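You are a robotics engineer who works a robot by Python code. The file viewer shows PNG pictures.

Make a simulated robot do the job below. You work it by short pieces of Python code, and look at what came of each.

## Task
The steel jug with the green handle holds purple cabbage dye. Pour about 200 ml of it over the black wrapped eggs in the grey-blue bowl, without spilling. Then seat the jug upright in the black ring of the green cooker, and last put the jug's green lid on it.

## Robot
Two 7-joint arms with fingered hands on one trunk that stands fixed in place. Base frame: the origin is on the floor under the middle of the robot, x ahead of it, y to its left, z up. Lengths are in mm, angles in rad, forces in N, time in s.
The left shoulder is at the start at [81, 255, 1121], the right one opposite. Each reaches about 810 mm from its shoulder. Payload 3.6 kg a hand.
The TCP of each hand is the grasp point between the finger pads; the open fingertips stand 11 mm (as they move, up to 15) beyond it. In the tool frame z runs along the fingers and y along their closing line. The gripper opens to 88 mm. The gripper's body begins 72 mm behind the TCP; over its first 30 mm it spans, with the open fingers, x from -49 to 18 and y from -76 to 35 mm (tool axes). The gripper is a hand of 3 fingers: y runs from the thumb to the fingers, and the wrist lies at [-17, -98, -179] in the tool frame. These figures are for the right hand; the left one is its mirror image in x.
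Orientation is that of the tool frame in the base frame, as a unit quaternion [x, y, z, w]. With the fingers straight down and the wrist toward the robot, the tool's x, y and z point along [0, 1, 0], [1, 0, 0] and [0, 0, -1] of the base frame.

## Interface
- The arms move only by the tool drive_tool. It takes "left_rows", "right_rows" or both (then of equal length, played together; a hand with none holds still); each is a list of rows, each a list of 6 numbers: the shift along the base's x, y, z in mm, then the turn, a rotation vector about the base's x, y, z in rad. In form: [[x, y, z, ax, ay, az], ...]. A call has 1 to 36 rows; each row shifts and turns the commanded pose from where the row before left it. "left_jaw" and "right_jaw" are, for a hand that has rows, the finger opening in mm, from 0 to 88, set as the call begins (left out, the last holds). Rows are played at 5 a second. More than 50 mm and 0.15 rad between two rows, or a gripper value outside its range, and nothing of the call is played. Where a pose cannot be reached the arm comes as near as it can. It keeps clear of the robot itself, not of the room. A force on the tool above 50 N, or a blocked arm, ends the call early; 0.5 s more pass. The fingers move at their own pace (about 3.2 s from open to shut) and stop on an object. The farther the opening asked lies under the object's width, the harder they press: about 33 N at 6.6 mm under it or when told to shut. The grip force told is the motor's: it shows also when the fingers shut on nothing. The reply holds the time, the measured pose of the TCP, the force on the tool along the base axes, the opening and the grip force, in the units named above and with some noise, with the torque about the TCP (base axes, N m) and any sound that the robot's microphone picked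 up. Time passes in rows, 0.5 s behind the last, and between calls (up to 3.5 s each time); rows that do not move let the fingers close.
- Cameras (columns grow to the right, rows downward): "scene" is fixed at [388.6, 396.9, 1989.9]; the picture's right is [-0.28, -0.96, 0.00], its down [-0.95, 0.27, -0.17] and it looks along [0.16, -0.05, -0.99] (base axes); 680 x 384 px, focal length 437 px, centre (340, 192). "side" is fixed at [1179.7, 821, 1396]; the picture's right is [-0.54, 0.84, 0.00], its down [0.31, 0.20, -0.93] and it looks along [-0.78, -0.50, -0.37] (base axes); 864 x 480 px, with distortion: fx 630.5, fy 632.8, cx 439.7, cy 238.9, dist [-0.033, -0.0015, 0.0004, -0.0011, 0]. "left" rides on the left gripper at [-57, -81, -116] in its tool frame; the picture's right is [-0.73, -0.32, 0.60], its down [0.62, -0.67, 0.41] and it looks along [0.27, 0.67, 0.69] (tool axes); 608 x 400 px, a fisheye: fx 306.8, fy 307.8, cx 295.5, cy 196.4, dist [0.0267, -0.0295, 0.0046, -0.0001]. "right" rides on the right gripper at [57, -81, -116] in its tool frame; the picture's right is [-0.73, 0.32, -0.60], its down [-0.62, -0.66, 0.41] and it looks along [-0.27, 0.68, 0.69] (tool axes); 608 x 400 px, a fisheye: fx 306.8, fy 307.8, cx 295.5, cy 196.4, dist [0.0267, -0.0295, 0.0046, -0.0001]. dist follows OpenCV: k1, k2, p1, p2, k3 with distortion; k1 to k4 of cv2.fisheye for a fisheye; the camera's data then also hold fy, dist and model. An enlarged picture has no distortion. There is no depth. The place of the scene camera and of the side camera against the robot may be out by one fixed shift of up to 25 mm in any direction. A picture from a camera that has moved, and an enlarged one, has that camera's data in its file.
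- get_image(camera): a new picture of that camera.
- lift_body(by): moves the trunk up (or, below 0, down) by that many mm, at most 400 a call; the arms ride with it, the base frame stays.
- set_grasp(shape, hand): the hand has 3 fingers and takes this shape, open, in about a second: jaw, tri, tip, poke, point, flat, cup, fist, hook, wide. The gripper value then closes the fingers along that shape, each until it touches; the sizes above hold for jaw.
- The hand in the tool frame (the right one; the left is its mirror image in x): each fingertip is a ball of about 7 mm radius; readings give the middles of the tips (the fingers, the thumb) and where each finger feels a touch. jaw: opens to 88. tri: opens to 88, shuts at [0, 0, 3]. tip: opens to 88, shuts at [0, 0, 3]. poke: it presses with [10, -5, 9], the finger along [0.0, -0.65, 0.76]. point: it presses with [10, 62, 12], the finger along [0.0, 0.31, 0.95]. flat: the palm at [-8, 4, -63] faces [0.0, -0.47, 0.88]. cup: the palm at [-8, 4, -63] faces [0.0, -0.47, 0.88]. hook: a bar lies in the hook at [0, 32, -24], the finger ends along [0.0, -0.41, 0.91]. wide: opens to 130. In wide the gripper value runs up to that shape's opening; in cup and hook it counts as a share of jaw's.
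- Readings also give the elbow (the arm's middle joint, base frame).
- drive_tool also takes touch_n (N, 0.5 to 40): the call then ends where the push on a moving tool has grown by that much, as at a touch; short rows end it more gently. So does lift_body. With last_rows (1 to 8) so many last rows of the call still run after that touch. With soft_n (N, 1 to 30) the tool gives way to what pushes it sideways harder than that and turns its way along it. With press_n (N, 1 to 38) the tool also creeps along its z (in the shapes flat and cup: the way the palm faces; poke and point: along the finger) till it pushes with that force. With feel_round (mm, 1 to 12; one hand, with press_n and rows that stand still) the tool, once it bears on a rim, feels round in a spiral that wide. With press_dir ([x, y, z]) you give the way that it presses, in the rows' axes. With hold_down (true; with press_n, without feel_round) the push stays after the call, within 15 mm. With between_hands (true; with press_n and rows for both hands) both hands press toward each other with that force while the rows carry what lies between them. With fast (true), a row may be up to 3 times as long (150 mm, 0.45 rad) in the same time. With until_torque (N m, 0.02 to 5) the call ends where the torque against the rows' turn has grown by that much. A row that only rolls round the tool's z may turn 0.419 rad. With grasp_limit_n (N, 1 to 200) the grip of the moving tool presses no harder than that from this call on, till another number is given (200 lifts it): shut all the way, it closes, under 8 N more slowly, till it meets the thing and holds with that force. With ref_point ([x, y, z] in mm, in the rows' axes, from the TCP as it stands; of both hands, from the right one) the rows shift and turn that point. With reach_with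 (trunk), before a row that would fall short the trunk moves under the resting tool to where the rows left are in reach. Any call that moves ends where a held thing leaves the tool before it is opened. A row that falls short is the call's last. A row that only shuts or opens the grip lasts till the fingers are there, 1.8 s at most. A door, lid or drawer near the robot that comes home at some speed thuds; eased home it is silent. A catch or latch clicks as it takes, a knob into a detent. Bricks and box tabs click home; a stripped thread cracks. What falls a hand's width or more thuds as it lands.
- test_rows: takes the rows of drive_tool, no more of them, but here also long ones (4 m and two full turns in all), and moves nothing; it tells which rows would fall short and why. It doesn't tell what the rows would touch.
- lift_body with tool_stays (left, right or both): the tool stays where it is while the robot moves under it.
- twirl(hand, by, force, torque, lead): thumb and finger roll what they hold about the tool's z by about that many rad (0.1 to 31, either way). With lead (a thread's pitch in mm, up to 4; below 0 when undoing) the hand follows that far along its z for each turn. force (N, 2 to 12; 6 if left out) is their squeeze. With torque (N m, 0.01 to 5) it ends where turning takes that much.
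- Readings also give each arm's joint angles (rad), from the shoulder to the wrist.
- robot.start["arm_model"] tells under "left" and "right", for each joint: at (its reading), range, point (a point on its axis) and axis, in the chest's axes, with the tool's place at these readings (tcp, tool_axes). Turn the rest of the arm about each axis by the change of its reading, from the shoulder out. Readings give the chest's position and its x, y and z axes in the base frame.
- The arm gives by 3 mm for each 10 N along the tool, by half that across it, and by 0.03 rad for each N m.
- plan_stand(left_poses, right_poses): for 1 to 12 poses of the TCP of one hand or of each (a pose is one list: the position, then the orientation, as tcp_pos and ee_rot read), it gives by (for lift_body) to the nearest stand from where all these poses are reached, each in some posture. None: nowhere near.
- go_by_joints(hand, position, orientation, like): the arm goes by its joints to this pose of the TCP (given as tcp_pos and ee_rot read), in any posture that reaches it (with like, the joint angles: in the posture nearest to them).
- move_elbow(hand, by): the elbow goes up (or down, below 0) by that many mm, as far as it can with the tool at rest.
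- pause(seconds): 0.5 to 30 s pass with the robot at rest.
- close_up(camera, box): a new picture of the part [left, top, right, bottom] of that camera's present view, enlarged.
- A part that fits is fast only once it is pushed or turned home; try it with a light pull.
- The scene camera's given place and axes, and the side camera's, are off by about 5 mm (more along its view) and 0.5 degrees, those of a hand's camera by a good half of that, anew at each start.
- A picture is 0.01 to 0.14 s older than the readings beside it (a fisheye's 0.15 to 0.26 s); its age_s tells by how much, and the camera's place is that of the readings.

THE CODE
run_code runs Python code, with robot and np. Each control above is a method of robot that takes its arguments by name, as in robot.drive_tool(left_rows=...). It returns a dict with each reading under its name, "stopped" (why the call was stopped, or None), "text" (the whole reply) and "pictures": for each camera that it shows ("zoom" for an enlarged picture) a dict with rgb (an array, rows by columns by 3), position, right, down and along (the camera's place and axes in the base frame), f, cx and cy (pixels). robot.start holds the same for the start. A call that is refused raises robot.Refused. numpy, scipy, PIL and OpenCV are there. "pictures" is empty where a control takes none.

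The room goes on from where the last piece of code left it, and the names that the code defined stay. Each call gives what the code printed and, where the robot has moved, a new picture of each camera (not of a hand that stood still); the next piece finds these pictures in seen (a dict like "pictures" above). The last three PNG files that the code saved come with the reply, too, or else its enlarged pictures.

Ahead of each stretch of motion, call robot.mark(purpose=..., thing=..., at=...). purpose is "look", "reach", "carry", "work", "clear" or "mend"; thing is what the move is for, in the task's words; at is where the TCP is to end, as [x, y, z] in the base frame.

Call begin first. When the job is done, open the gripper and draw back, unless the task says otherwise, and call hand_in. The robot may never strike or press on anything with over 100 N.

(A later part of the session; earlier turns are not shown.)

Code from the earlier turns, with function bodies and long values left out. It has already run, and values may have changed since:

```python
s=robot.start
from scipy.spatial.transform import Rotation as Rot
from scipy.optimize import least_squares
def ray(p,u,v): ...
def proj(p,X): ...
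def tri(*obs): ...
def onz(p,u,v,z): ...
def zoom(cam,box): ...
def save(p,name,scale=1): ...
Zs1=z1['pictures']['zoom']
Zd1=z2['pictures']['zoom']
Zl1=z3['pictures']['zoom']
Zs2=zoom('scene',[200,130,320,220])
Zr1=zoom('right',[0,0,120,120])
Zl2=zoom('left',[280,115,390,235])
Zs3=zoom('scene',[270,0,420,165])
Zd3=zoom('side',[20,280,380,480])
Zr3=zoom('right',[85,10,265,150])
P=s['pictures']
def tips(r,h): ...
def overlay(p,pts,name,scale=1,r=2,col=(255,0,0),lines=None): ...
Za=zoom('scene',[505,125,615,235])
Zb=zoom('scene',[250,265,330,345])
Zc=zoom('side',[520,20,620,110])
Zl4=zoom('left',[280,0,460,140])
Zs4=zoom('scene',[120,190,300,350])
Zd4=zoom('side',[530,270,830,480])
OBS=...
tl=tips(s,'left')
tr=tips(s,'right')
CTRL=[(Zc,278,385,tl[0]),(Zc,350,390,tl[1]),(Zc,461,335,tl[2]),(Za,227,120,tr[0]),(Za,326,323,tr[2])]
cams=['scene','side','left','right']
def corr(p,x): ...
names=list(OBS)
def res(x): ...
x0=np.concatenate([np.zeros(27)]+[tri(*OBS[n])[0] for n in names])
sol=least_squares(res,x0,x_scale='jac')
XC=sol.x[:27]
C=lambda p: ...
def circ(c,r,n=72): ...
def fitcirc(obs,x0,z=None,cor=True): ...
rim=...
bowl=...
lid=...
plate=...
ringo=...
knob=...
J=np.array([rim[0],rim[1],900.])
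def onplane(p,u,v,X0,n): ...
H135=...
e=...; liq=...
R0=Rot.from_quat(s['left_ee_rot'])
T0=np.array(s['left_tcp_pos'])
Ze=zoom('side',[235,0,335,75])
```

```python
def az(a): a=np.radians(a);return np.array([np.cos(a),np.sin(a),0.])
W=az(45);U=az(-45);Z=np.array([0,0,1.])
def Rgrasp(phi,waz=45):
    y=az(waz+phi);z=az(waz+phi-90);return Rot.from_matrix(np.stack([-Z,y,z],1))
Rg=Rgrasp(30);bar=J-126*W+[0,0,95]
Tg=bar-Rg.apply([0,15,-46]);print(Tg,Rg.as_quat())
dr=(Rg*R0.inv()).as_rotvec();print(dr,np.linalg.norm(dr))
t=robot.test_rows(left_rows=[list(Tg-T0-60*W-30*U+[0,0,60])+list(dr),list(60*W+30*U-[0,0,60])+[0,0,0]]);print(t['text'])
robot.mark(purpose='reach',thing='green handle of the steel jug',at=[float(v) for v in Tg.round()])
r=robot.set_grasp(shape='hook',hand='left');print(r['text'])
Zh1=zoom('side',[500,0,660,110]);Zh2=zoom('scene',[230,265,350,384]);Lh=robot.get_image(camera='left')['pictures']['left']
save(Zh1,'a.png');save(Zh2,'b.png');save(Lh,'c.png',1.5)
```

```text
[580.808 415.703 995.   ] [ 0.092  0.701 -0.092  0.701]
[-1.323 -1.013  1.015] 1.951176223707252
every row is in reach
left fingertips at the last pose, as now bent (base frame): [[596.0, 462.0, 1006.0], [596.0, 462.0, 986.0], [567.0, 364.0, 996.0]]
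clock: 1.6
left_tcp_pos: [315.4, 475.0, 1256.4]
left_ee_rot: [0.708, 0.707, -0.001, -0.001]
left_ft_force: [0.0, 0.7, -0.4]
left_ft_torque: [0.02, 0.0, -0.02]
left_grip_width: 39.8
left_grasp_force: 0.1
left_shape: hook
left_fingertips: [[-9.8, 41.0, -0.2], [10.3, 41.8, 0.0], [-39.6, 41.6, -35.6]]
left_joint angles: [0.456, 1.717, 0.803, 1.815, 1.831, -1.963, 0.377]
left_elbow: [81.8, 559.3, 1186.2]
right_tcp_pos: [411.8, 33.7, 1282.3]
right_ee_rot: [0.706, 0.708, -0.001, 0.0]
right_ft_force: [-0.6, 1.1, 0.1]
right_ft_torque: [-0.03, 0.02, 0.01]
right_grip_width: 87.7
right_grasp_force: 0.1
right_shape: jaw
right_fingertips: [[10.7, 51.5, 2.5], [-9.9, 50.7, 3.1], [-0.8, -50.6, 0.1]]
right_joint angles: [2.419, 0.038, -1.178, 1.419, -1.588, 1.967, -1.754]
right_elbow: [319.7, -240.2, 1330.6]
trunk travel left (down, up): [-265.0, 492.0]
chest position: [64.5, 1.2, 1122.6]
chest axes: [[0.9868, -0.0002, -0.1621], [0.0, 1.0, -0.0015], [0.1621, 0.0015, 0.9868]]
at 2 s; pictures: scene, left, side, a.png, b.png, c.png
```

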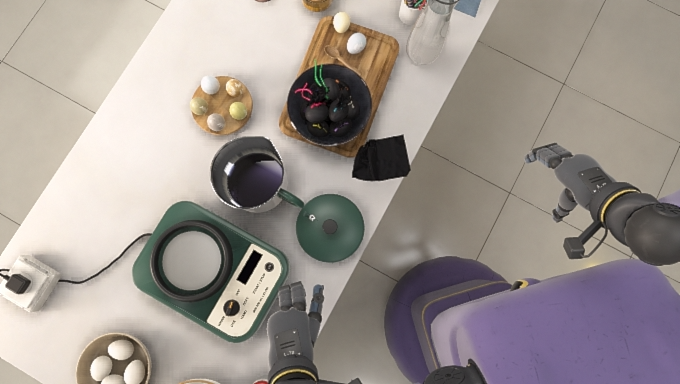

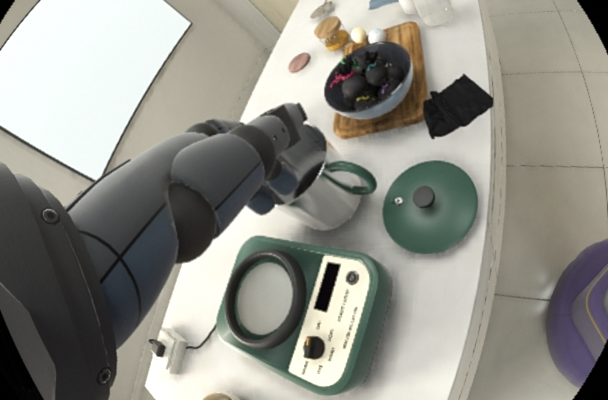

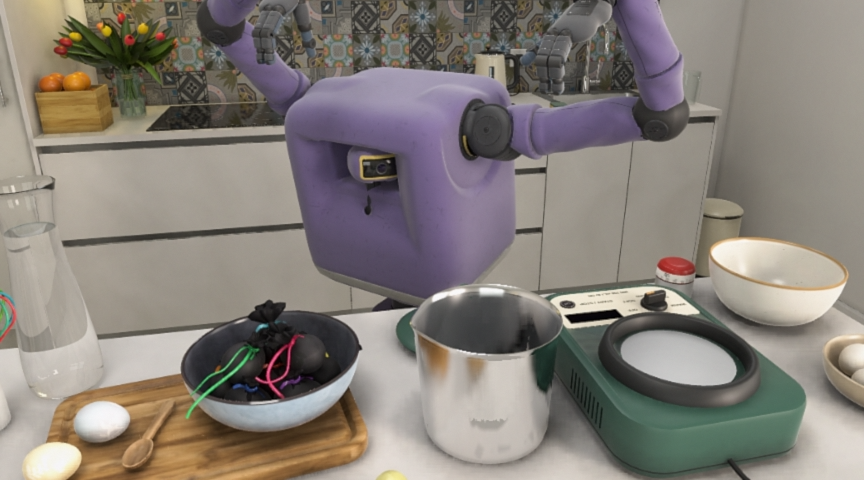

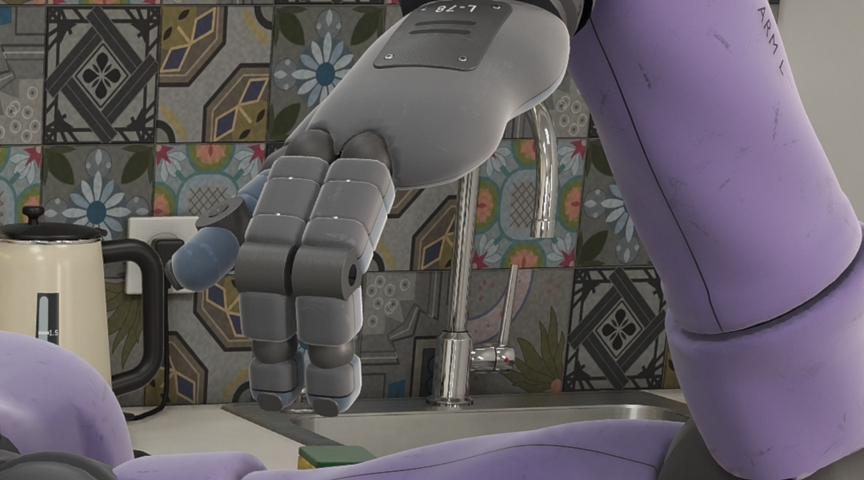

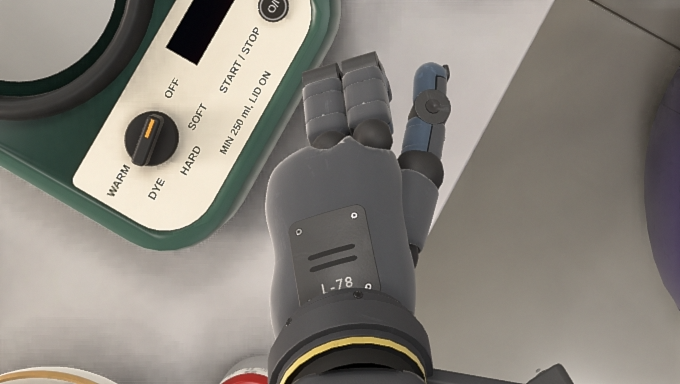

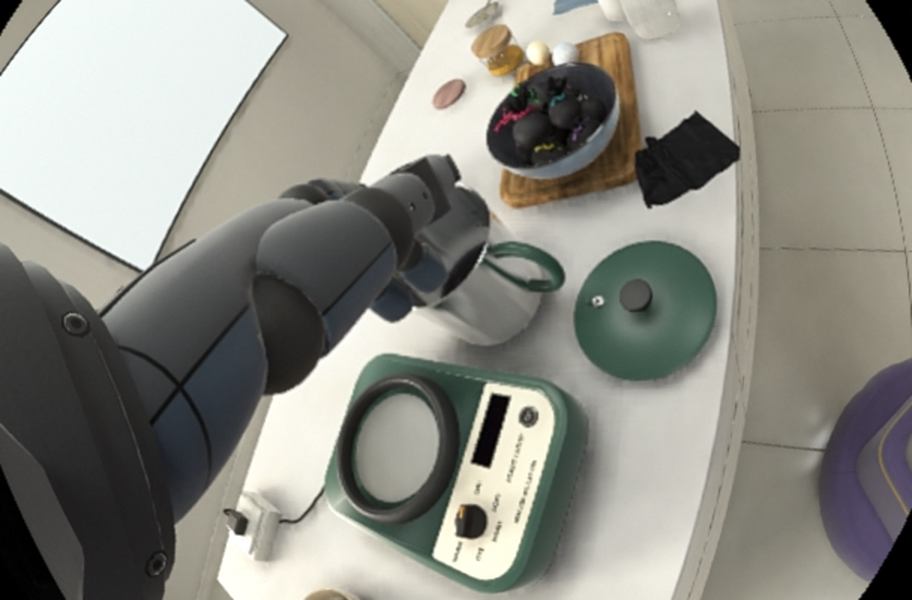

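```python
def zoom(cam,box):
    p=robot.close_up(camera=cam,box=box)['pictures']['zoom'];p['cam']=cam;return p
Zh1['cam']='side';Zh2['cam']='scene';Lh['cam']='left'
def pose(r,h='left'): return np.array(r[h+'_tcp_pos']),Rot.from_quat(r[h+'_ee_rot'])
T1,R1=pose(r)
tt=lambda X:R1.inv().apply(X-T1).round(1)
print('thumb IP',tt(tri((C(Zh1),222,218),(C(Zh2),430,106))[0]))
print('thumb tip',tt(tri((C(Zh1),192,270),(C(Zh2),428,79))[0]))
print('thumb MCP',tt(tri((C(Lh),272/1.5,305/1.5),(C(Zh2),421,170))[0]))
for x,pts in((-10,[(312,147),(265,268),(275,350),(275,385)]),(10,[(365,152),(325,272),(332,355),(332,390)])):
    print([tt(onplane(C(Zh1),u,v,T1+R1.apply([x,0,0]),R1.apply([1,0,0]))).tolist() for u,v in pts])
ru=lambda X:np.array([-(X-J)@W,(X-J)@U,X[2]]).round(1)
for n,(u,v) in dict(FR=(515,160),FR2=(524,200),RR=(305,30),FL=(430,355),FL2=(385,362),knob=(392,283)).items(): print(n,ru(onz(C(Zs4),u,v,965)),onz(C(Zs4),u,v,965))
print('lid knob',ru(knob[:3]),'bowl',ru(bowl[:3]),'ring',ru(plate[:3]))
print('cooker knob top',tri((C(Zs4),389,283),(C(Zd4),368,51)))
print('topknot',tri((C(Zs3),335,235),(C(Zd3),600,55),(C(Zl4),265,300)))
Zl5=zoom('left',[210,225,400,400]);Zl6=zoom('left',[315,148,385,208]);Zs6=zoom('scene',[262,175,322,220])
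```

```text
thumb IP [-38.5  29.9 -51. ]
thumb tip [-41.1  42.  -35.7]
thumb MCP [-16.3  -2.4 -75.5]
[[-10.0, 24.9, -73.7], [-10.0, 56.4, -39.3], [-10.0, 44.6, -12.9], [-10.0, 42.9, -1.6]]
[[10.0, 30.2, -73.2], [10.0, 56.1, -39.2], [10.0, 45.9, -12.9], [10.0, 43.9, -1.7]]
FR [ 151.2 -123.4  965. ] [435.185 511.525 965.   ]
FR2 [ 177.7 -151.8  965. ] [396.34  512.926 965.   ]
RR [ -91.5 -114.2  965. ] [613.28  676.675 965.   ]
FL [ 172.4 -317.2  965. ] [283.143 633.636 965.   ]
FL2 [ 139.  -342.9  965. ] [288.609 675.416 965.   ]
knob [ 107.6 -278.6  965. ] [356.273 652.148 965.   ]
lid knob [210.   -9.5 944.3] bowl [ 68.9 242.  989.8] ring [ -24.8 -231.   974.8]
cooker knob top (array([357.647, 648.685, 991.581]), [0.8, 0.8])
topknot (array([ 729.674,  282.51 , 1036.748]), [2.3, 2.6, 2.8])
at 2 s; pictures: 024_zoom.png, 025_zoom.png, 026_zoom.png
```

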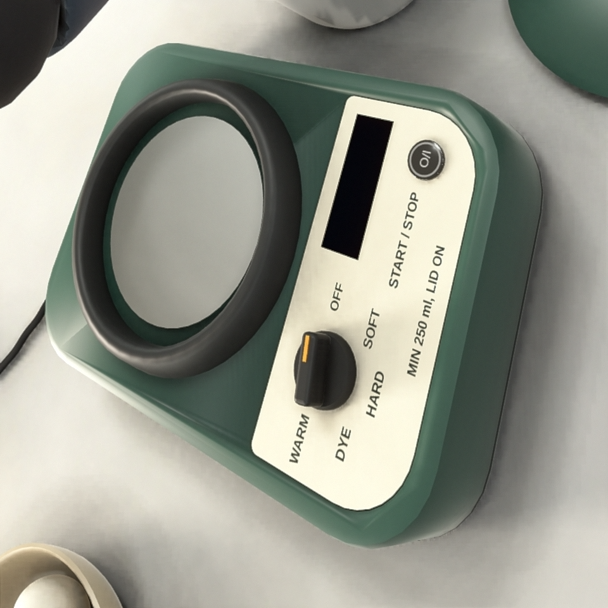

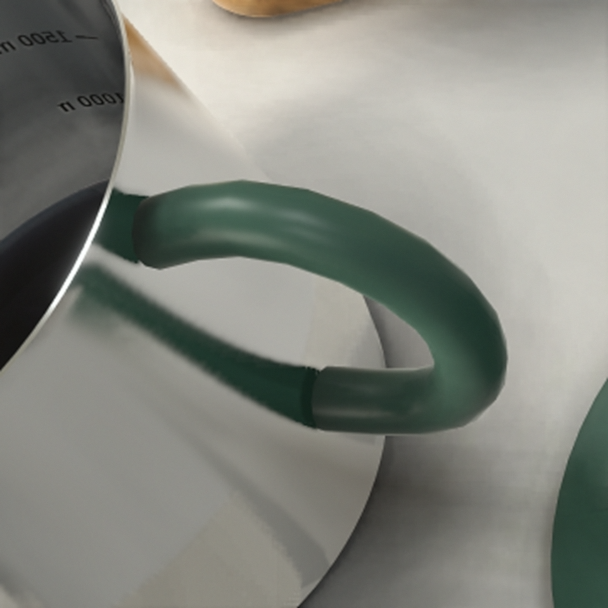

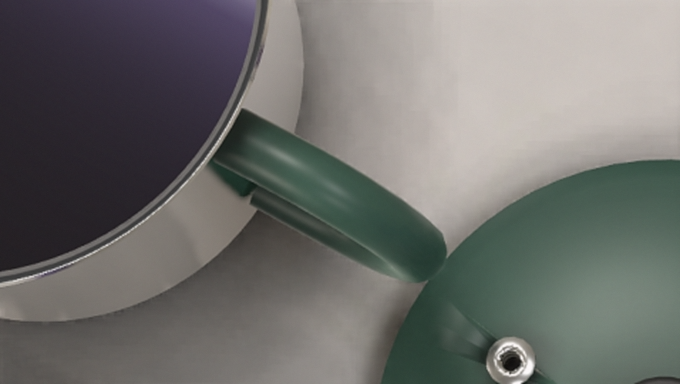

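```python
from scipy.interpolate import CubicSpline
from scipy.spatial.transform import Slerp
CMD={'left':[T0.copy(),R0]}
LAST={}
def show(r,h='left'):
    print('\n'.join(l for l in r['text'].split('\n') if not l.startswith(('right' if h=='left' else 'left','trunk travel','chest axes'))))
def rows_from(poses,h='left'):
    p,R=CMD[h];rows=[]
    for q,S in poses:
        rows.append([float(v) for v in np.r_[q-p,(S*R.inv()).as_rotvec()]]);p,R=q,S
    return rows
def ease(n,a=1.0):
    t=np.arange(1,n+1)/n;return (1-a)*t+a*(3*t**2-2*t**3)
def line(q,S,n,start=None,ref=np.zeros(3),a=1.0,h='left'):
    p,R=start or CMD[h];rv=(S*R.inv()).as_rotvec();out=[]
    p0=p+R.apply(ref);p1=q+S.apply(ref)
    for t in ease(n,a):
        Rt=Rot.from_rotvec(rv*t)*R;out.append((p0+(p1-p0)*t-Rt.apply(ref),Rt))
    return out
def run(poses,jaw=None,h='left',still=0,quiet=False,**kw):
    rows=rows_from(poses,h)+[[0.]*6]*still
    a=np.array(rows)
    assert np.linalg.norm(a[:,:3],axis=1).max()<=50 and np.linalg.norm(a[:,3:],axis=1).max()<=.15,(np.linalg.norm(a[:,:3],axis=1).max(),np.linalg.norm(a[:,3:],axis=1).max())
    k={h+'_rows':rows,**kw}
    if jaw is not None:k[h+'_jaw']=jaw
    r=robot.drive_tool(**k);LAST['r']=r
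    if r['stopped']: CMD[h]=list(pose(r,h));print('STOPPED',r['stopped'])
    elif poses: CMD[h]=list(poses[-1])
    if not quiet: show(r,h)
    return r
AM=s['arm_model']['left']
def fk(q,r):
    pts=np.array(AM['point']+[AM['tcp']],float);ax=np.array(AM['axis'],float);TA=np.array(AM['tool_axes'],float)
    for i in range(7):
        R=Rot.from_rotvec(ax[i]*(q[i]-AM['at'][i]));o=pts[i].copy()
        pts[i+1:]=R.apply(pts[i+1:]-o)+o
        if i<6: ax[i+1:]=R.apply(ax[i+1:])
        TA=R.apply(TA)
    A=np.array(r['chest axes']);return pts@A+np.array(r['chest position']),ax@A,TA@A
PHI=45;PITCH=8
Rg=Rot.from_rotvec(-U*np.radians(PITCH))*Rgrasp(PHI)
Bt=np.array([0,8,-50.]);bar=J-125.5*W+[0,0,96]
Tg=bar-Rg.apply(Bt)
print('grasp',Tg,'wrist',ru(Tg+Rg.apply([17,-98,-179])),'cam',ru(Tg+Rg.apply([-57,-81,-116])))
T_a=Tg-55*W-42*U+60*Z
path=line(T_a,Rg,20,ref=np.array([17,-50,-110.]),a=.8)
print(robot.test_rows(left_rows=rows_from(path))['text'])
robot.mark(purpose='reach',thing='green handle of the steel jug',at=[float(v) for v in Tg.round()])
r=run(path,jaw=66,still=3)
```

```text
grasp [590.407 434.247 991.867] wrist [ 292.4  -16.3 1002.3] cam [ 226.1   16.3 1067.7]
every row is in reach
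left fingertips at the last pose, as now bent (base frame): [[522.0, 465.0, 1059.0], [520.0, 463.0, 1039.0], [490.0, 469.0, 1092.0]]
clock: 7.0
left_tcp_pos: [521.6, 422.9, 1054.6]
left_ee_rot: [-0.033, 0.742, -0.034, 0.669]
left_ft_force: [0.6, -0.5, -0.3]
left_mean force: [-0.22, 0.06, -0.03]
left_ft_torque: [0.01, 0.0, -0.02]
left_grip_width: 30.0
left_grasp_force: 0.1
left_shape: hook
left_fingertips: [[-10.4, 22.8, -4.0], [10.2, 22.4, -3.7], [-42.5, 40.0, -36.3]]
left_joint angles: [0.326, 0.654, -0.014, 2.403, -0.328, -1.487, 2.374]
left_elbow: [152.5, 442.7, 878.9]
left joints allow a turn about the tool's z of: [2.967, -1.222]
chest position: [65.2, 2.6, 1123.8]
at 7 s; pictures: scene, left, side
```

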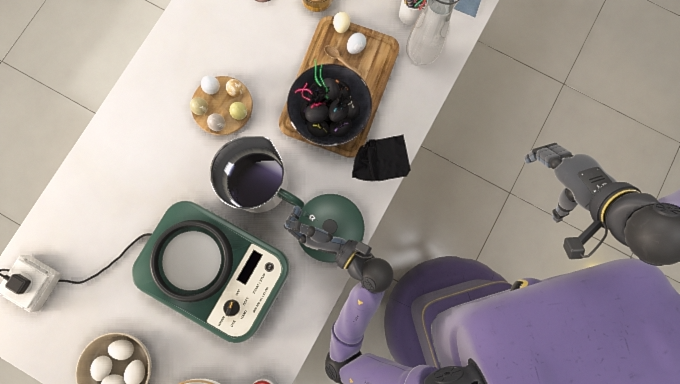

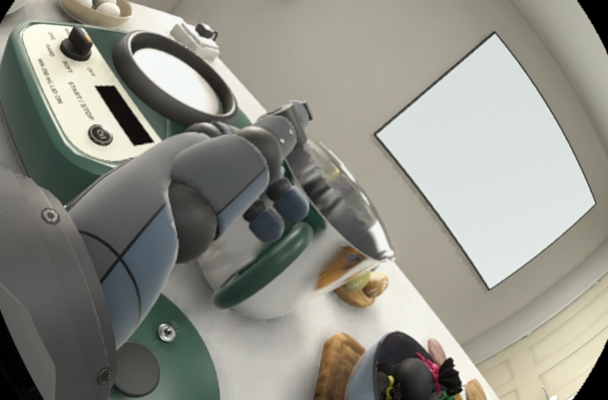

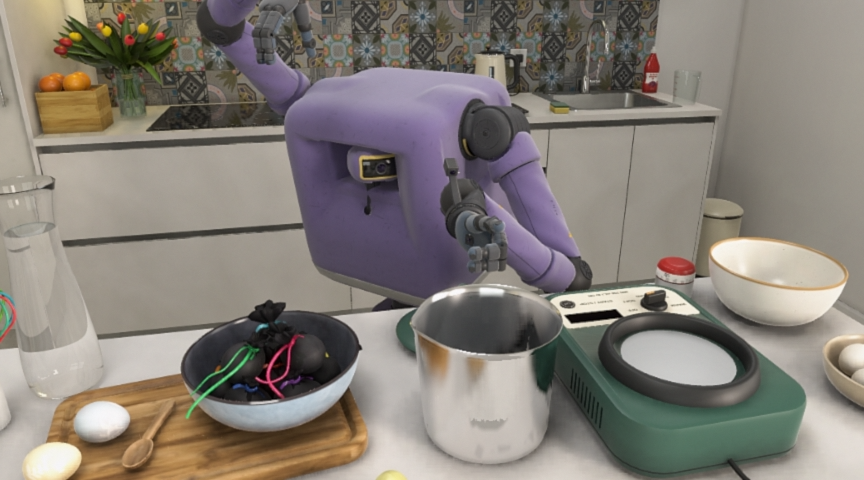

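```python
T2,R2=pose(r)
Zs7=zoom('scene',[270,185,400,290]);Zl7=zoom('left',[140,90,400,340]);Zd7=zoom('side',[420,150,600,300])
print(fk(r['left_joint angles'],r)[0])
print('edge',[ (onz(C(P['scene']),u,v,900)).round() for u,v in[(497,2),(420,143),(362,256),(318,340)]])
```

```text
[[  81.808  187.497 1121.692]
 [  81.823  255.498 1121.721]
 [  94.022  312.461 1048.447]
 [ 151.426  445.012  882.118]
 [ 227.64   414.534  933.147]
 [ 338.889  324.875 1067.122]
 [ 382.358  357.642 1059.575]
 [ 518.084  422.983 1056.446]]
edge [array([ 936., -209.,  900.]), array([619., 109., 900.]), array([386., 333., 900.]), array([226., 489., 900.])]
at 7 s; pictures: 030_zoom.png, 031_zoom.png, 032_zoom.png
```

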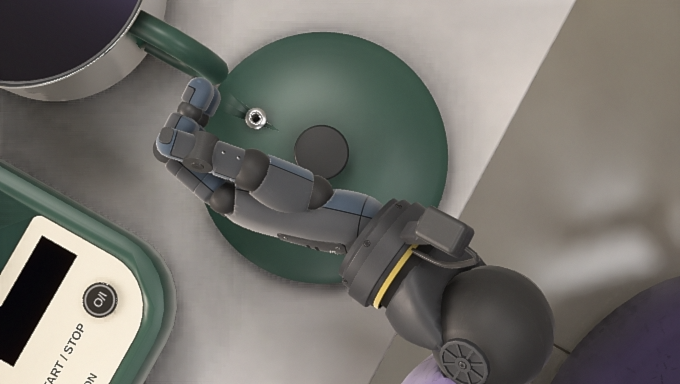

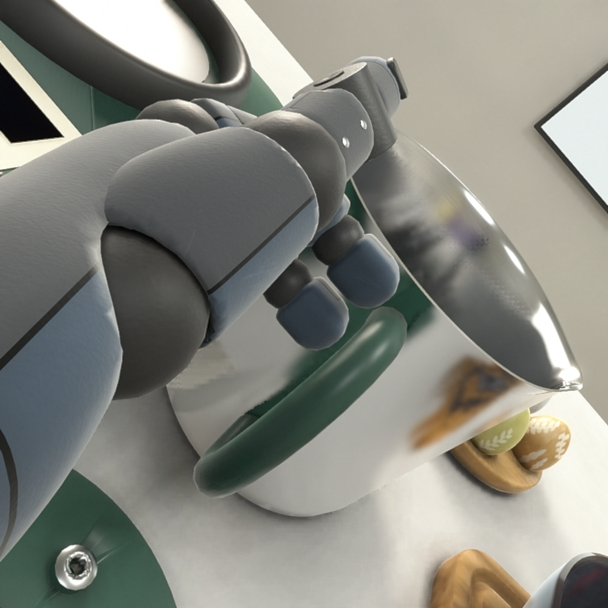

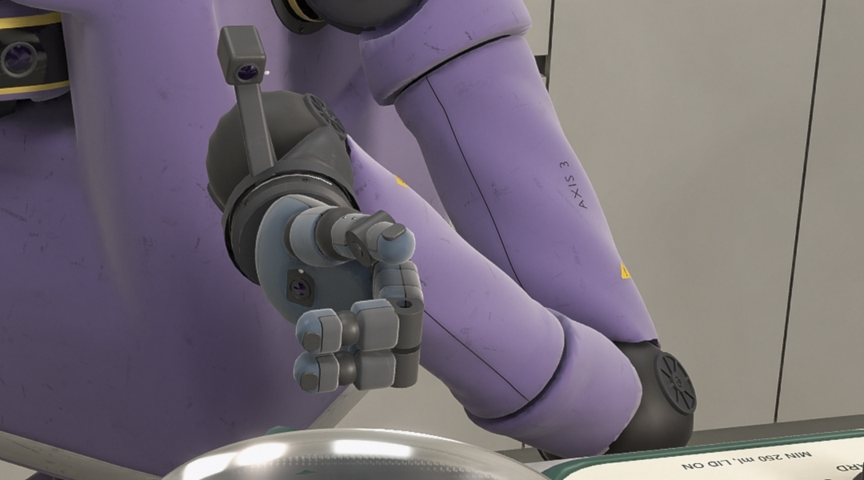

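```python
def intool(p,u,v,x,T,R): return R.inv().apply(onplane(C(p),u,v,T+R.apply([x,0,0]),R.apply([1,0,0]))-T).round(1)
for n,u,v,x in[('tip',203,93,-10),('DIP',193,114,-10),('PIP',168,150,-10),('MCP',222,200,-10),('palm heel',362,194,0),('palm',335,190,0),('thumbCMC',318,191,-25),('thumbMCP',255,168,-35),('thumbIP',202,152,-45),('thumbtip',170,139,-42)]:
    print(n,intool(Zs7,u,v,x,T2,R2))
t2=lambda X:R2.inv().apply(X-T2).round(1)
print('tip tri',t2(tri((C(Zs7),203,93),(C(Zd7),320,330),(C(Zl7),366,272))[0]))
print('DIP tri',t2(tri((C(Zs7),193,114),(C(Zd7),346,329),(C(Zl7),338,243))[0]))
print('thumbMCP tri',t2(tri((C(Zs7),255,168),(C(Zd7),336,231),(C(Zl7),285,172))[0]))
print('thumbCMC tri',t2(tri((C(Zs7),316,191),(C(Zd7),305,235),(C(Zl7),122,312))[0]))
print('vent',tri((C(Zl7),76,566),(C(Zs7),257,117)),proj(C(Zl7),[508.6,425.3,925.2]))
print('spout',proj(C(Zl7),[691.9,467.9,1046]))
def hpts(ang=-135,c=J):
    from scipy.interpolate import splprep,splev
    rz=np.array([[76,1026.5],[89,1028.4],[102.7,1028.7],[114.7,1023.9],[121.5,1012.9],[126.1,997.1],[125.9,977.8],[122,958.8],[113.4,944.2],[102.3,939.6],[88,939],[76,940]])
    tck,_=splprep(rz.T,s=0);q=np.array(splev(np.linspace(0,1,40),tck)).T
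    return np.array([c+az(ang)*a+[0,0,b-900] for a,b in q])
HP=hpts()
overlay(C(Zl7),np.vstack([HP,HP+8*U,HP-8*U,circ(rim[:3],rim[3]),tips(r,'left')]),'a.png',scale=1.6,r=2)
```

```text
tip [-10.   21.6  -6.9]
DIP [-10.   30.2 -17.1]
PIP [-10.   49.4 -33.2]
MCP [-10.   26.4 -70. ]
palm heel [ -0.  -50.6 -88. ]
palm [ -0.  -36.3 -81.4]
thumbCMC [-25.  -29.4 -83.2]
thumbMCP [-35.    0.  -62.5]
thumbIP [-45.   24.7 -47.4]
thumbtip [-42.   40.8 -34.5]
tip tri [-8.8 23.3 -7.5]
DIP tri [ -7.9  31.1 -16.3]
thumbMCP tri [-25.2   1.6 -61.2]
thumbCMC tri [ -6.3 -25.3 -80.8]
vent (array([508.599, 423.929, 927.681]), [0.8, 0.8]) [[ 74.093 566.467]]
spout [[582.199 382.853]]
at 7 s; pictures: a.png
```

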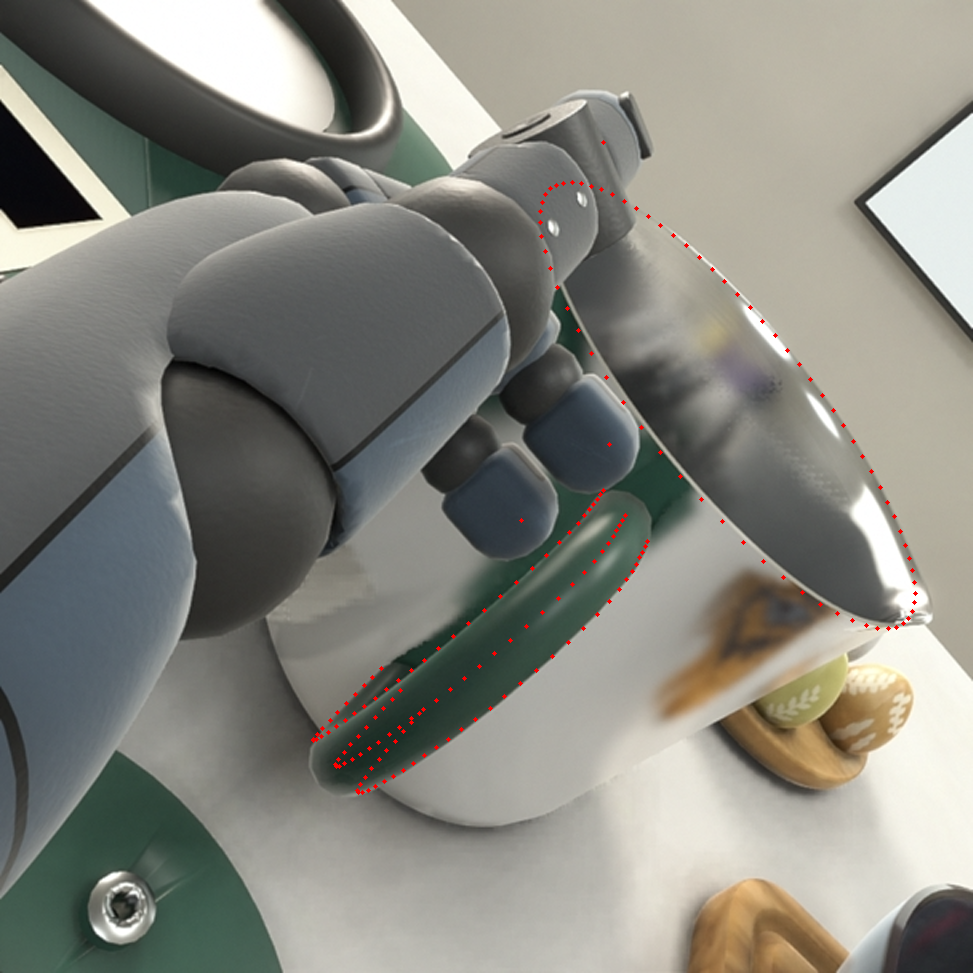

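```python
PHI=45;PITCH=5;ROLL=6
Rg=Rot.from_rotvec(-W*np.radians(ROLL))*Rot.from_rotvec(-U*np.radians(PITCH))*Rgrasp(PHI)
Bt=np.array([0,9,-46.]);bar=J-125.5*W+[0,0,97]
Tg=bar-Rg.apply(Bt)
HANDP={'tipI':(-10,22.6,-4),'tipM':(10,22.6,-4),'PIPI':(-10,50,-34),'PIPM':(10,50,-34),'MCPI':(-10,27,-73),'thMCP':(-25,1.6,-61),'thIP':(-39,27,-49),'thtip':(-42.5,40,-36),'palm':(8,4,-63),'palmlow':(30,12,-59),'flange':(17,-55,-115),'wrist':(17,-98,-179)}
for k,v in HANDP.items():
    X=Tg+Rg.apply(v);print(k,ru(X),'wall gap',round(np.hypot(*(X-J)[:2])-76,1),'handle',np.linalg.norm(HP-X,axis=1).min().round(1))
robot.mark(purpose='reach',thing='green handle of the steel jug',at=[float(v) for v in Tg.round()])
r=robot.lift_body(by=190,tool_stays='left');print(r['text'])
```

```text
tipI [  85.5   19.3 1005.6] wall gap 11.6 handle 29.3
tipM [ 87.2  21.4 985.8] wall gap 13.8 handle 44.7
PIPI [  87.3  -21.1 1001.5] wall gap 13.8 handle 33.8
PIPM [ 89.  -19.  981.7] wall gap 15.0 handle 41.7
MCPI [ 131.   -32.7 1004.1] wall gap 59.0 handle 33.3
thMCP [ 139.1   -8.1 1022.6] wall gap 63.3 handle 21.6
thIP [ 111.5  -18.7 1033.2] wall gap 37.1 handle 19.8
thtip [  92.9  -18.9 1035. ] wall gap 18.8 handle 19.9
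palm [141.7  -7.7 989.5] wall gap 65.9 handle 17.0
palmlow [135.2  -8.2 966.7] wall gap 59.4 handle 13.7
flange [220.7  -2.6 987.9] wall gap 144.7 handle 94.1
wrist [296.  -18.1 992.9] wall gap 220.6 handle 170.4
clock: 10.4
left_tcp_pos: [520.5, 423.7, 1052.7]
left_ee_rot: [-0.033, 0.742, -0.034, 0.669]
left_ft_force: [-0.3, -0.7, -0.6]
left_ft_torque: [-0.02, -0.01, 0.03]
left_grip_width: 30.0
left_grasp_force: 0.0
left_shape: hook
left_fingertips: [[-10.4, 22.8, -4.0], [10.2, 22.4, -3.7], [-42.5, 40.0, -36.3]]
left_joint angles: [0.024, 0.489, -0.171, 1.894, -0.785, -0.997, 2.829]
left_elbow: [58.4, 395.5, 1035.7]
right_tcp_pos: [412.6, 35.1, 1472.5]
right_ee_rot: [0.706, 0.708, -0.001, 0.0]
right_ft_force: [0.2, 0.2, 0.0]
right_ft_torque: [0.0, 0.02, 0.03]
right_grip_width: 87.7
right_grasp_force: 0.1
right_shape: jaw
right_fingertips: [[10.7, 51.5, 2.5], [-9.9, 50.7, 3.1], [-0.8, -50.6, 0.1]]
right_joint angles: [2.316, 0.035, -1.306, 1.286, -1.587, 1.845, -1.885]
right_elbow: [266.4, -237.6, 1520.7]
trunk travel left (down, up): [-455.0, 302.0]
chest position: [17.6, 1.3, 1314.1]
chest axes: [[0.9992, 0.0, -0.0404], [0.0, 1.0, -0.0009], [0.0404, 0.0009, 0.9992]]
at 10 s; pictures: scene, right, side
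```

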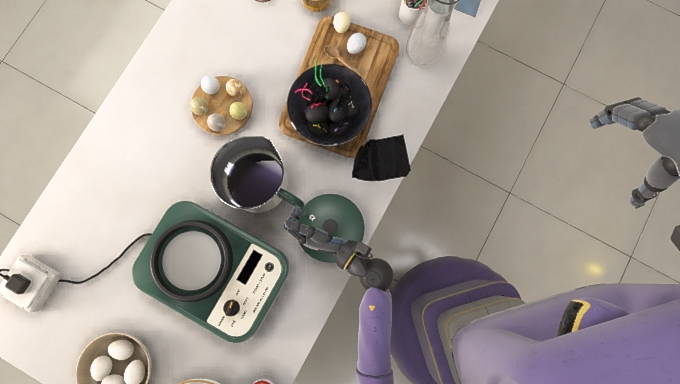

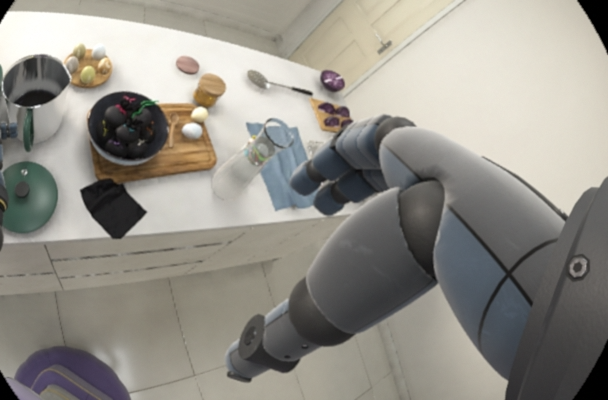

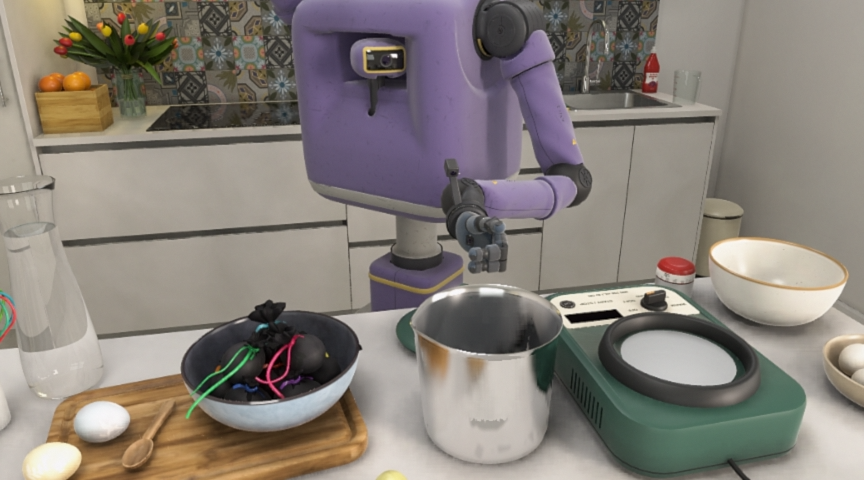

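```python
CMD['left']=list(pose(r));print(CMD['left'][0],T_a)
def spline(wps,n,a=1.0,h='left',ref=np.zeros(3),wrot=150):
    from scipy.interpolate import PchipInterpolator
    ps=[CMD[h]]+list(wps)
    X=np.array([p+R.apply(ref) for p,R in ps]);Rs=Rot.concatenate([R for p,R in ps])
    d=np.hypot(np.linalg.norm(np.diff(X,axis=0),axis=1),wrot*np.array([(Rs[i+1]*Rs[i].inv()).magnitude() for i in range(len(ps)-1)]))
    t=np.r_[0,np.cumsum(d)]/d.sum();B=np.stack([W,U,Z])
    f=PchipInterpolator(t,X@B.T);sl=Slerp(t,Rs)
    return [(f(u)@B-sl(u).apply(ref),sl(u)) for u in np.clip(ease(n,a),0,t[-1])]
appr=spline([(Tg-30*W-42*U+8*Z,Rg),(Tg-6*W-34*U,Rg),(Tg,Rg)],16)
for p,R in appr:
    print(ru(p+R.apply(Bt)),{k:round(float(np.linalg.norm(HP-(p+R.apply(v)),axis=1).min())) for k,v in HANDP.items() if k[:2] in('ti','th','pa')})
print(robot.test_rows(left_rows=rows_from(appr))['text'])
# jug frame -> hand pose
def hand_for(Jp,JR,G=None):
    gp,gR=G or (Tg-J,Rg)
    return (Jp+JR.apply(gp),JR*gR)
LIP=89*U+146*Z
def pourpose(lip,tilt,yaw=0):
    JR=Rot.from_rotvec(Z*np.radians(yaw))*Rot.from_rotvec(W*np.radians(tilt));return np.array(lip,float)-JR.apply(LIP),JR
for sag in(0,15):
    Rs_=Rot.from_rotvec(U*np.radians(sag))*Rg;G=(bar-Rs_.apply(Bt)-J,Rs_)
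    seq=[(Tg,Rg),hand_for(J+60*Z,Rot.identity(),G),hand_for(*pourpose([735,335,1070],45),G),hand_for(*pourpose([735,335,1050],78),G),hand_for(J+120*Z,Rot.identity(),G),hand_for(np.array([484,712,1020.]),Rot.from_rotvec(Z*.35),G),hand_for(np.array([484,712,975.]),Rot.from_rotvec(Z*.35),G)]
    print(sag,robot.test_rows(left_rows=rows_from(seq))['text'])
```

```text
[ 520.5  423.7 1052.7] [ 521.817  425.055 1051.867]
[ 178.7  -40.  1054.9] {'tipI': 47, 'tipM': 36, 'thMCP': 106, 'thIP': 100, 'thtip': 92, 'palm': 95, 'palmlow': 86}
[ 178.1  -40.4 1050.2] {'tipI': 44, 'tipM': 34, 'thMCP': 103, 'thIP': 97, 'thtip': 89, 'palm': 93, 'palmlow': 84}
[ 176.8  -40.9 1043.3] {'tipI': 39, 'tipM': 31, 'thMCP': 99, 'thIP': 92, 'thtip': 85, 'palm': 90, 'palmlow': 82}
[ 174.5  -41.4 1034.9] {'tipI': 33, 'tipM': 27, 'thMCP': 94, 'thIP': 87, 'thtip': 80, 'palm': 86, 'palmlow': 79}
[ 170.9  -41.8 1026. ] {'tipI': 28, 'tipM': 24, 'thMCP': 88, 'thIP': 81, 'thtip': 74, 'palm': 82, 'palmlow': 75}
[ 166.   -42.  1017.2] {'tipI': 24, 'tipM': 21, 'thMCP': 81, 'thIP': 76, 'thtip': 70, 'palm': 76, 'palmlow': 71}
[ 160.1  -42.  1009.5] {'tipI': 23, 'tipM': 21, 'thMCP': 75, 'thIP': 71, 'thtip': 66, 'palm': 71, 'palmlow': 67}
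[ 153.2  -41.8 1003.7] {'tipI': 24, 'tipM': 24, 'thMCP': 69, 'thIP': 67, 'thtip': 63, 'palm': 66, 'palmlow': 62}
[141.7 -39.3 999.4] {'tipI': 28, 'tipM': 29, 'thMCP': 59, 'thIP': 61, 'thtip': 59, 'palm': 56, 'palmlow': 54}
[132.4 -35.  997.1] {'tipI': 28, 'tipM': 35, 'thMCP': 51, 'thIP': 55, 'thtip': 54, 'palm': 48, 'palmlow': 47}
[129.4 -29.4 997. ] {'tipI': 25, 'tipM': 36, 'thMCP': 44, 'thIP': 49, 'thtip': 49, 'palm': 42, 'palmlow': 40}
[127.4 -21.8 997. ] {'tipI': 22, 'tipM': 37, 'thMCP': 37, 'thIP': 41, 'thtip': 41, 'palm': 34, 'palmlow': 33}
[126.2 -13.7 997. ] {'tipI': 23, 'tipM': 39, 'thMCP': 30, 'thIP': 33, 'thtip': 33, 'palm': 27, 'palmlow': 25}
[125.7  -6.6 997. ] {'tipI': 25, 'tipM': 42, 'thMCP': 25, 'thIP': 26, 'thtip': 26, 'palm': 21, 'palmlow': 19}
[125.5  -1.8 997. ] {'tipI': 28, 'tipM': 44, 'thMCP': 22, 'thIP': 22, 'thtip': 22, 'palm': 18, 'palmlow': 15}
[125.5   0.  997. ] {'tipI': 29, 'tipM': 45, 'thMCP': 22, 'thIP': 20, 'thtip': 20, 'palm': 17, 'palmlow': 14}
every row is in reach
left fingertips at the last pose, as now bent (base frame): [[582.0, 457.0, 1006.0], [583.0, 454.0, 986.0], [550.0, 479.0, 1035.0]]
0 every row is in reach
left fingertips at the last pose, as now bent (base frame): [[465.0, 626.0, 1081.0], [467.0, 624.0, 1061.0], [427.0, 636.0, 1110.0]]
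15 left hand would fall short: row 2, 3, 7 (row 2: joint 7 at its end (1 is at the shoulder); short by 57.0 mm and 0.227 rad; another posture of the arm reaches the last pose; with reach_with the robot looks for a place from which the rows are in reach)
left fingertips at the last pose, as now bent (base frame): [[464.0, 623.0, 1091.0], [467.0, 625.0, 1072.0], [423.0, 626.0, 1117.0]]
at 10 s; pictures: scene, side
```

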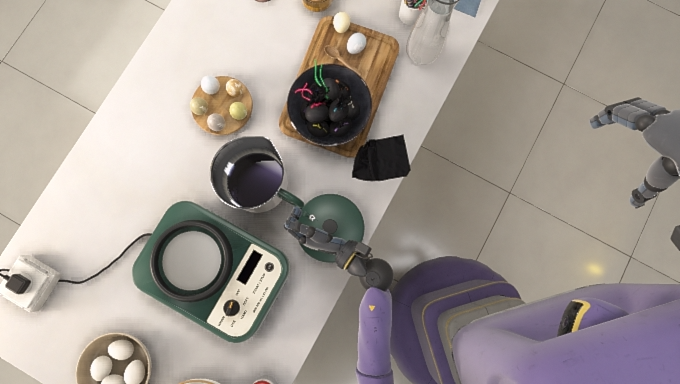

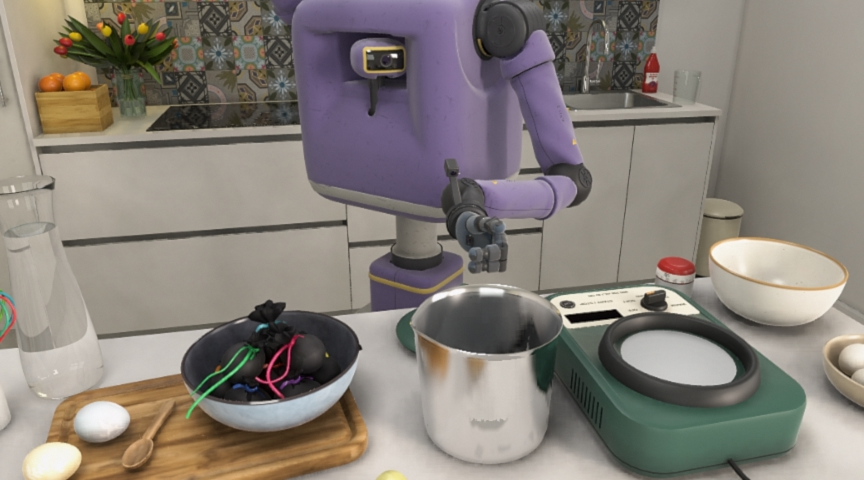

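```python
RNG=np.array(AM['range'])
def chest(h):
    a=np.interp(h,[0,190,400],[np.arcsin(.1621),np.arcsin(.0404),0]);c,s_=np.cos(a),np.sin(a)
    return {'chest position':[np.interp(h,[0,190,400],[64.5,17.6,0]),1.3,1123+h],'chest axes':[[c,0,-s_],[0,1,0],[s_,0,c]]}
def ik(p,R,ch,q0,q2):
    def f(q):
        pts,ax,TA=fk(q,ch)
        return np.r_[(pts[-1]-p)/100,(Rot.from_matrix(TA.T)*R.inv()).as_rotvec(),(q[1]-q2)*.3]
    so=least_squares(f,q0);return so.x,so.cost,fk(so.x,ch)[0][3]
q0=np.array(r['left_joint angles'])
for h in(190,100):
  for sag in(0,15):
    Rs_=Rot.from_rotvec(U*np.radians(sag))*Rg;G=(bar-Rs_.apply(Bt)-J,Rs_)
    seq={'grasp':(Tg,Rg),'lift30':hand_for(J+30*Z,Rot.identity(),G),'lift120':hand_for(J+120*Z,Rot.identity(),G),'pour':hand_for(*pourpose([735,335,1050],78),G),'ring0':hand_for(np.array([484,712,975.]),Rot.identity(),G),'ring20':hand_for(np.array([484,712,975.]),Rot.from_rotvec(Z*.35),G),'ring50':hand_for(np.array([484,712,975.]),Rot.from_rotvec(Z*.87),G)}
    for k,(p,R) in seq.items():
        if k=='grasp' and sag: continue
        for q2 in (0.0,0.4,1.0):
            q,c,e=ik(p,R,chest(h),q0,q2);print(h,sag,k,q.round(2),e.round(),'' if c<1e-6 else 'X')
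```

```text
190 0 grasp [ 0.25  0.    0.26  1.39 -1.37 -0.39  3.01] [ 128.  262. 1014.] 
190 0 grasp [ 0.25  0.4  -0.26  1.39 -1.09 -0.8   3.27] [ 123.  369. 1036.] 
190 0 grasp [ 0.9   0.83 -1.57  1.4  -0.5  -1.32  3.84] [ 210.  466. 1163.] X
190 0 lift30 [ 0.25  0.    0.26  1.5  -1.14 -0.43  2.76] [ 127.  262. 1014.] 
190 0 lift30 [ 0.24  0.4  -0.21  1.5  -0.99 -0.81  3.12] [ 120.  370. 1035.] 
190 0 lift30 [ 0.95  0.89 -1.57  1.5  -0.46 -1.35  3.78] [ 208.  478. 1179.] X
190 0 lift120 [ 0.3  -0.    0.26  1.74 -0.73 -0.61  2.28] [ 143.  262. 1020.] 
190 0 lift120 [ 0.27  0.4  -0.11  1.74 -0.74 -0.91  2.74] [ 130.  373. 1040.] 
190 0 lift120 [ 0.9   1.   -1.28  1.74 -0.4  -1.37  3.49] [ 185.  502. 1195.] 
190 0 pour [ 0.53 -0.   -0.24  1.51 -1.08 -1.21  1.36] [ 208.  247. 1052.] 
190 0 pour [ 0.78  0.4  -0.84  1.51 -0.63 -1.6   1.69] [ 248.  356. 1108.] 
190 0 pour [ 1.24  0.58 -1.57  1.54 -0.09 -1.74  2.14] [ 293.  401. 1214.] X
190 0 ring0 [ 0.22 -0.    0.97  1.77  0.65 -0.52  0.93] [ 107.  279. 1009.] 
190 0 ring0 [-0.16  0.4   0.54  1.77 -0.23 -0.37  2.36] [   4.  390. 1032.] 
190 0 ring0 [-0.43  1.    0.14  1.77 -0.75 -0.75  3.54] [ -15.  519. 1153.] 
190 0 ring20 [ 0.25 -0.    0.67  1.7  -0.83 -0.46  2.35] [ 122.  273. 1013.] 
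190 0 ring20 [ 0.04  0.4   0.27  1.7  -0.86 -0.84  2.88] [  64.  383. 1029.] 
190 0 ring20 [ 0.08  1.   -0.35  1.7  -0.59 -1.28  3.43] [  68.  512. 1138.] 
190 0 ring50 [ 0.68 -0.    0.63  1.09 -1.8  -0.96  3.13] [ 240.  272. 1077.] 
190 0 ring50 [ 0.57  0.4  -0.09  1.09 -1.1  -1.4   3.19] [ 205.  374. 1079.] 
190 0 ring50 [ 1.12  0.84 -1.57  1.12  0.03 -1.75  3.75] [ 237.  467. 1204.] X
190 15 lift30 [ 0.28 -0.    0.29  1.31 -2.19 -0.42  3.75] [ 136.  263. 1017.] 
190 15 lift30 [ 0.28  0.4  -0.28  1.31 -1.49 -0.83  3.55] [ 130.  369. 1038.] 
190 15 lift30 [ 0.89  0.8  -1.57  1.32 -0.73 -1.44  3.87] [ 212.  459. 1156.] X
190 15 lift120 [ 0.29 -0.    0.27  1.61 -1.42 -0.36  2.92] [ 138.  262. 1018.] 
190 15 lift120 [ 0.26  0.4  -0.15  1.61 -1.2  -0.77  3.12] [ 126.  372. 1038.] 
190 15 lift120 [ 1.04  0.96 -1.57  1.61 -0.63 -1.48  3.69] [ 205.  493. 1203.] X
190 15 pour [ 0.42  0.   -0.13  1.64 -0.94 -0.89  1.17] [ 179.  251. 1035.] 
190 15 pour [ 0.58  0.4  -0.6   1.64 -0.71 -1.23  1.53] [ 206.  361. 1074.] 
190 15 pour [ 1.2   0.7  -1.57  1.65 -0.24 -1.52  2.12] [ 270.  434. 1212.] X
190 15 ring0 [ 0.22 -0.    0.99  1.62 -1.59  0.37  3.15] [ 108.  279. 1010.] 
190 15 ring0 [-0.14  0.4   0.49  1.62 -1.68 -0.24  3.74] [   9.  389. 1031.] 
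190 15 ring0 [-0.31  1.   -0.06  1.62 -1.2  -0.89  3.9 ] [   3.  516. 1144.] 
190 15 ring20 [ 0.25  0.    0.7   1.54 -1.91 -0.28  3.37] [ 123.  273. 1013.] 
190 15 ring20 [ 0.05  0.4   0.23  1.54 -1.37 -0.76  3.31] [  66.  382. 1029.] 
190 15 ring20 [ 0.18  1.   -0.56  1.54 -0.88 -1.36  3.62] [  84.  509. 1137.] 
190 15 ring50 [ 0.73  0.    0.79  0.9  -2.37 -0.96  3.51] [ 249.  275. 1086.] 
190 15 ring50 [ 0.59  0.4  -0.15  0.9  -1.36 -1.39  3.37] [ 212.  372. 1083.] 
190 15 ring50 [ 1.04  0.76 -1.57  0.95 -0.2  -1.78  3.75] [ 242.  448. 1181.] X
100 0 grasp [ 0.27  0.    0.26  1.76 -0.79 -0.56  2.37] [137. 262. 920.] 
100 0 grasp [ 0.24  0.4  -0.11  1.76 -0.81 -0.88  2.83] [125. 373. 941.] 
100 0 grasp [ 0.81  1.   -1.2   1.76 -0.49 -1.37  3.52] [ 190.  502. 1085.] 
100 0 lift30 [ 0.3  -0.    0.26  1.84 -0.69 -0.63  2.25] [146. 262. 922.] 
100 0 lift30 [ 0.26  0.4  -0.08  1.83 -0.72 -0.92  2.72] [132. 374. 943.] 
100 0 lift30 [ 0.71  1.   -0.99  1.84 -0.48 -1.35  3.38] [ 179.  504. 1077.] 
100 0 lift120 [ 0.44  0.    0.27  1.99 -0.52 -0.86  1.98] [188. 262. 938.] 
100 0 lift120 [ 0.39  0.4  -0.02  1.99 -0.53 -1.09  2.43] [168. 375. 956.] 
100 0 lift120 [ 0.68  1.   -0.7   1.99 -0.34 -1.38  3.09] [ 177.  507. 1081.] 
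100 0 pour [ 0.67 -0.   -0.24  1.74 -0.99 -1.37  1.09] [249. 248. 975.] 
100 0 pour [ 0.87  0.4  -0.7   1.74 -0.62 -1.72  1.42] [ 279.  359. 1028.] 
100 0 pour [ 1.48  0.67 -1.57  1.76  0.04 -1.89  2.04] [ 315.  424. 1174.] X
100 0 ring0 [ 0.41 -0.    1.06  2.03  0.48 -0.86  1.04] [166. 280. 930.] 
100 0 ring0 [-0.07  0.4   0.71  2.03  0.14 -0.64  1.98] [ 32. 393. 943.] 
100 0 ring0 [-0.62  1.    0.55  2.03 -0.41 -0.76  3.22] [ -27.  525. 1088.] 
100 0 ring20 [ 0.37  0.    0.7   1.97 -0.5  -0.7   1.92] [163. 273. 928.] 
100 0 ring20 [ 0.12  0.4   0.4   1.97 -0.6  -0.97  2.5 ] [ 91. 386. 940.] 
100 0 ring20 [-0.05  1.    0.04  1.97 -0.46 -1.31  3.13] [  61.  518. 1053.] 
100 0 ring50 [ 0.71  0.    0.54  1.45 -1.53 -1.01  2.73] [257. 270. 982.] 
100 0 ring50 [ 0.58  0.4   0.05  1.45 -1.09 -1.45  2.85] [217. 377. 983.] 
100 0 ring50 [ 1.06  1.   -1.18  1.45 -0.16 -1.9   3.45] [ 220.  502. 1123.] 
100 15 lift30 [ 0.27  0.    0.27  1.7  -1.33 -0.36  2.85] [139. 262. 920.] 
100 15 lift30 [ 0.24  0.4  -0.11  1.7  -1.19 -0.78  3.09] [127. 373. 941.] 
100 15 lift30 [ 0.94  1.   -1.39  1.7  -0.7  -1.48  3.63] [ 203.  501. 1098.] 
100 15 lift120 [ 0.38  0.    0.28  1.9  -0.78 -0.5   2.21] [170. 263. 930.] 
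100 15 lift120 [ 0.33  0.4  -0.04  1.9  -0.87 -0.83  2.68] [151. 375. 949.] 
100 15 lift120 [ 0.67  1.   -0.81  1.9  -0.68 -1.33  3.24] [ 175.  505. 1077.] 
100 15 pour [ 0.56 -0.   -0.13  1.87 -0.78 -1.1   0.9 ] [223. 251. 957.] 
100 15 pour [ 0.7   0.4  -0.51  1.87 -0.59 -1.39  1.26] [243. 363. 995.] 
100 15 pour [ 1.45  0.8  -1.57  1.88 -0.08 -1.64  2.  ] [ 290.  457. 1170.] X
100 15 ring0 [ 0.33 -0.    1.03  1.92  0.9  -0.53  0.68] [143. 280. 922.] 
100 15 ring0 [-0.12  0.4   0.65  1.92 -0.36 -0.27  2.44] [ 20. 392. 943.] 
100 15 ring0 [-0.55  1.    0.38  1.92 -0.95 -0.8   3.61] [ -17.  523. 1079.] 
100 15 ring20 [ 0.32  0.    0.71  1.86 -0.86 -0.34  2.28] [147. 274. 923.] 
100 15 ring20 [ 0.08  0.4   0.37  1.86 -1.01 -0.76  2.84] [ 79. 386. 939.] 
100 15 ring20 [-0.03  1.   -0.08  1.86 -0.81 -1.28  3.31] [  63.  516. 1050.] 
100 15 ring50 [ 0.68 -0.    0.59  1.35 -1.92 -0.89  3.03] [249. 271. 975.] 
100 15 ring50 [ 0.55  0.4   0.04  1.35 -1.35 -1.34  2.99] [208. 377. 977.] 
100 15 ring50 [ 1.24  0.98 -1.57  1.35 -0.21 -1.94  3.58] [ 236.  498. 1141.] X
at 10 s; pictures: none, as the robot has not moved
```

```python
robot.mark(purpose='reach',thing='green handle of the steel jug',at=[float(v) for v in Tg.round()])
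r=robot.lift_body(by=-100,tool_stays='left');show(r)
CMD['left']=list(pose(r))
appr=spline([(Tg-30*W-42*U+8*Z,Rg),(Tg-6*W-34*U,Rg),(Tg-4*U,Rg)],16)
t=robot.test_rows(left_rows=rows_from(appr))['text'];print(t)
if t.startswith('every'):
    r=run(appr,touch_n=3,still=4)
    Zs8=zoom('scene',[240,165,360,260]);Zl8=zoom('left',[130,90,390,340])
```

```text
clock: 12.7
left_tcp_pos: [521.2, 423.5, 1053.8]
left_ee_rot: [-0.035, 0.739, -0.036, 0.672]
left_ft_force: [1.3, 0.4, 1.4]
left_ft_torque: [0.01, 0.02, -0.01]
left_grip_width: 30.0
left_grasp_force: 0.0
left_shape: hook
left_fingertips: [[-10.4, 22.8, -4.0], [10.2, 22.4, -3.7], [-42.5, 40.0, -36.3]]
left_joint angles: [0.12, 0.579, -0.096, 2.19, -0.541, -1.223, 2.58]
left_elbow: [92.3, 423.0, 953.9]
chest position: [37.3, 1.6, 1214.1]
every row is in reach
left fingertips at the last pose, as now bent (base frame): [[579.0, 460.0, 1005.0], [579.0, 457.0, 986.0], [547.0, 482.0, 1034.0]]
clock: 18.4
left_tcp_pos: [582.9, 435.9, 999.9]
left_ee_rot: [-0.047, 0.702, -0.051, 0.708]
left_ft_force: [0.1, -0.3, 0.1]
left_mean force: [-0.11, 0.05, 0.07]
left_ft_torque: [0.01, -0.02, 0.03]
left_grip_width: 30.0
left_grasp_force: 0.1
left_shape: hook
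left_fingertips: [[-10.4, 22.8, -4.0], [10.2, 22.4, -3.7], [-42.5, 40.0, -36.3]]
left_joint angles: [0.222, 0.248, 0.051, 1.81, -0.775, -0.777, 2.615]
left_elbow: [124.6, 334.2, 916.5]
left joints allow a turn about the tool's z of: [5.061, -2.793]
chest position: [37.8, 1.4, 1213.7]
at 18 s; pictures: scene, right, left, side, 042_zoom.png, 043_zoom.png
```

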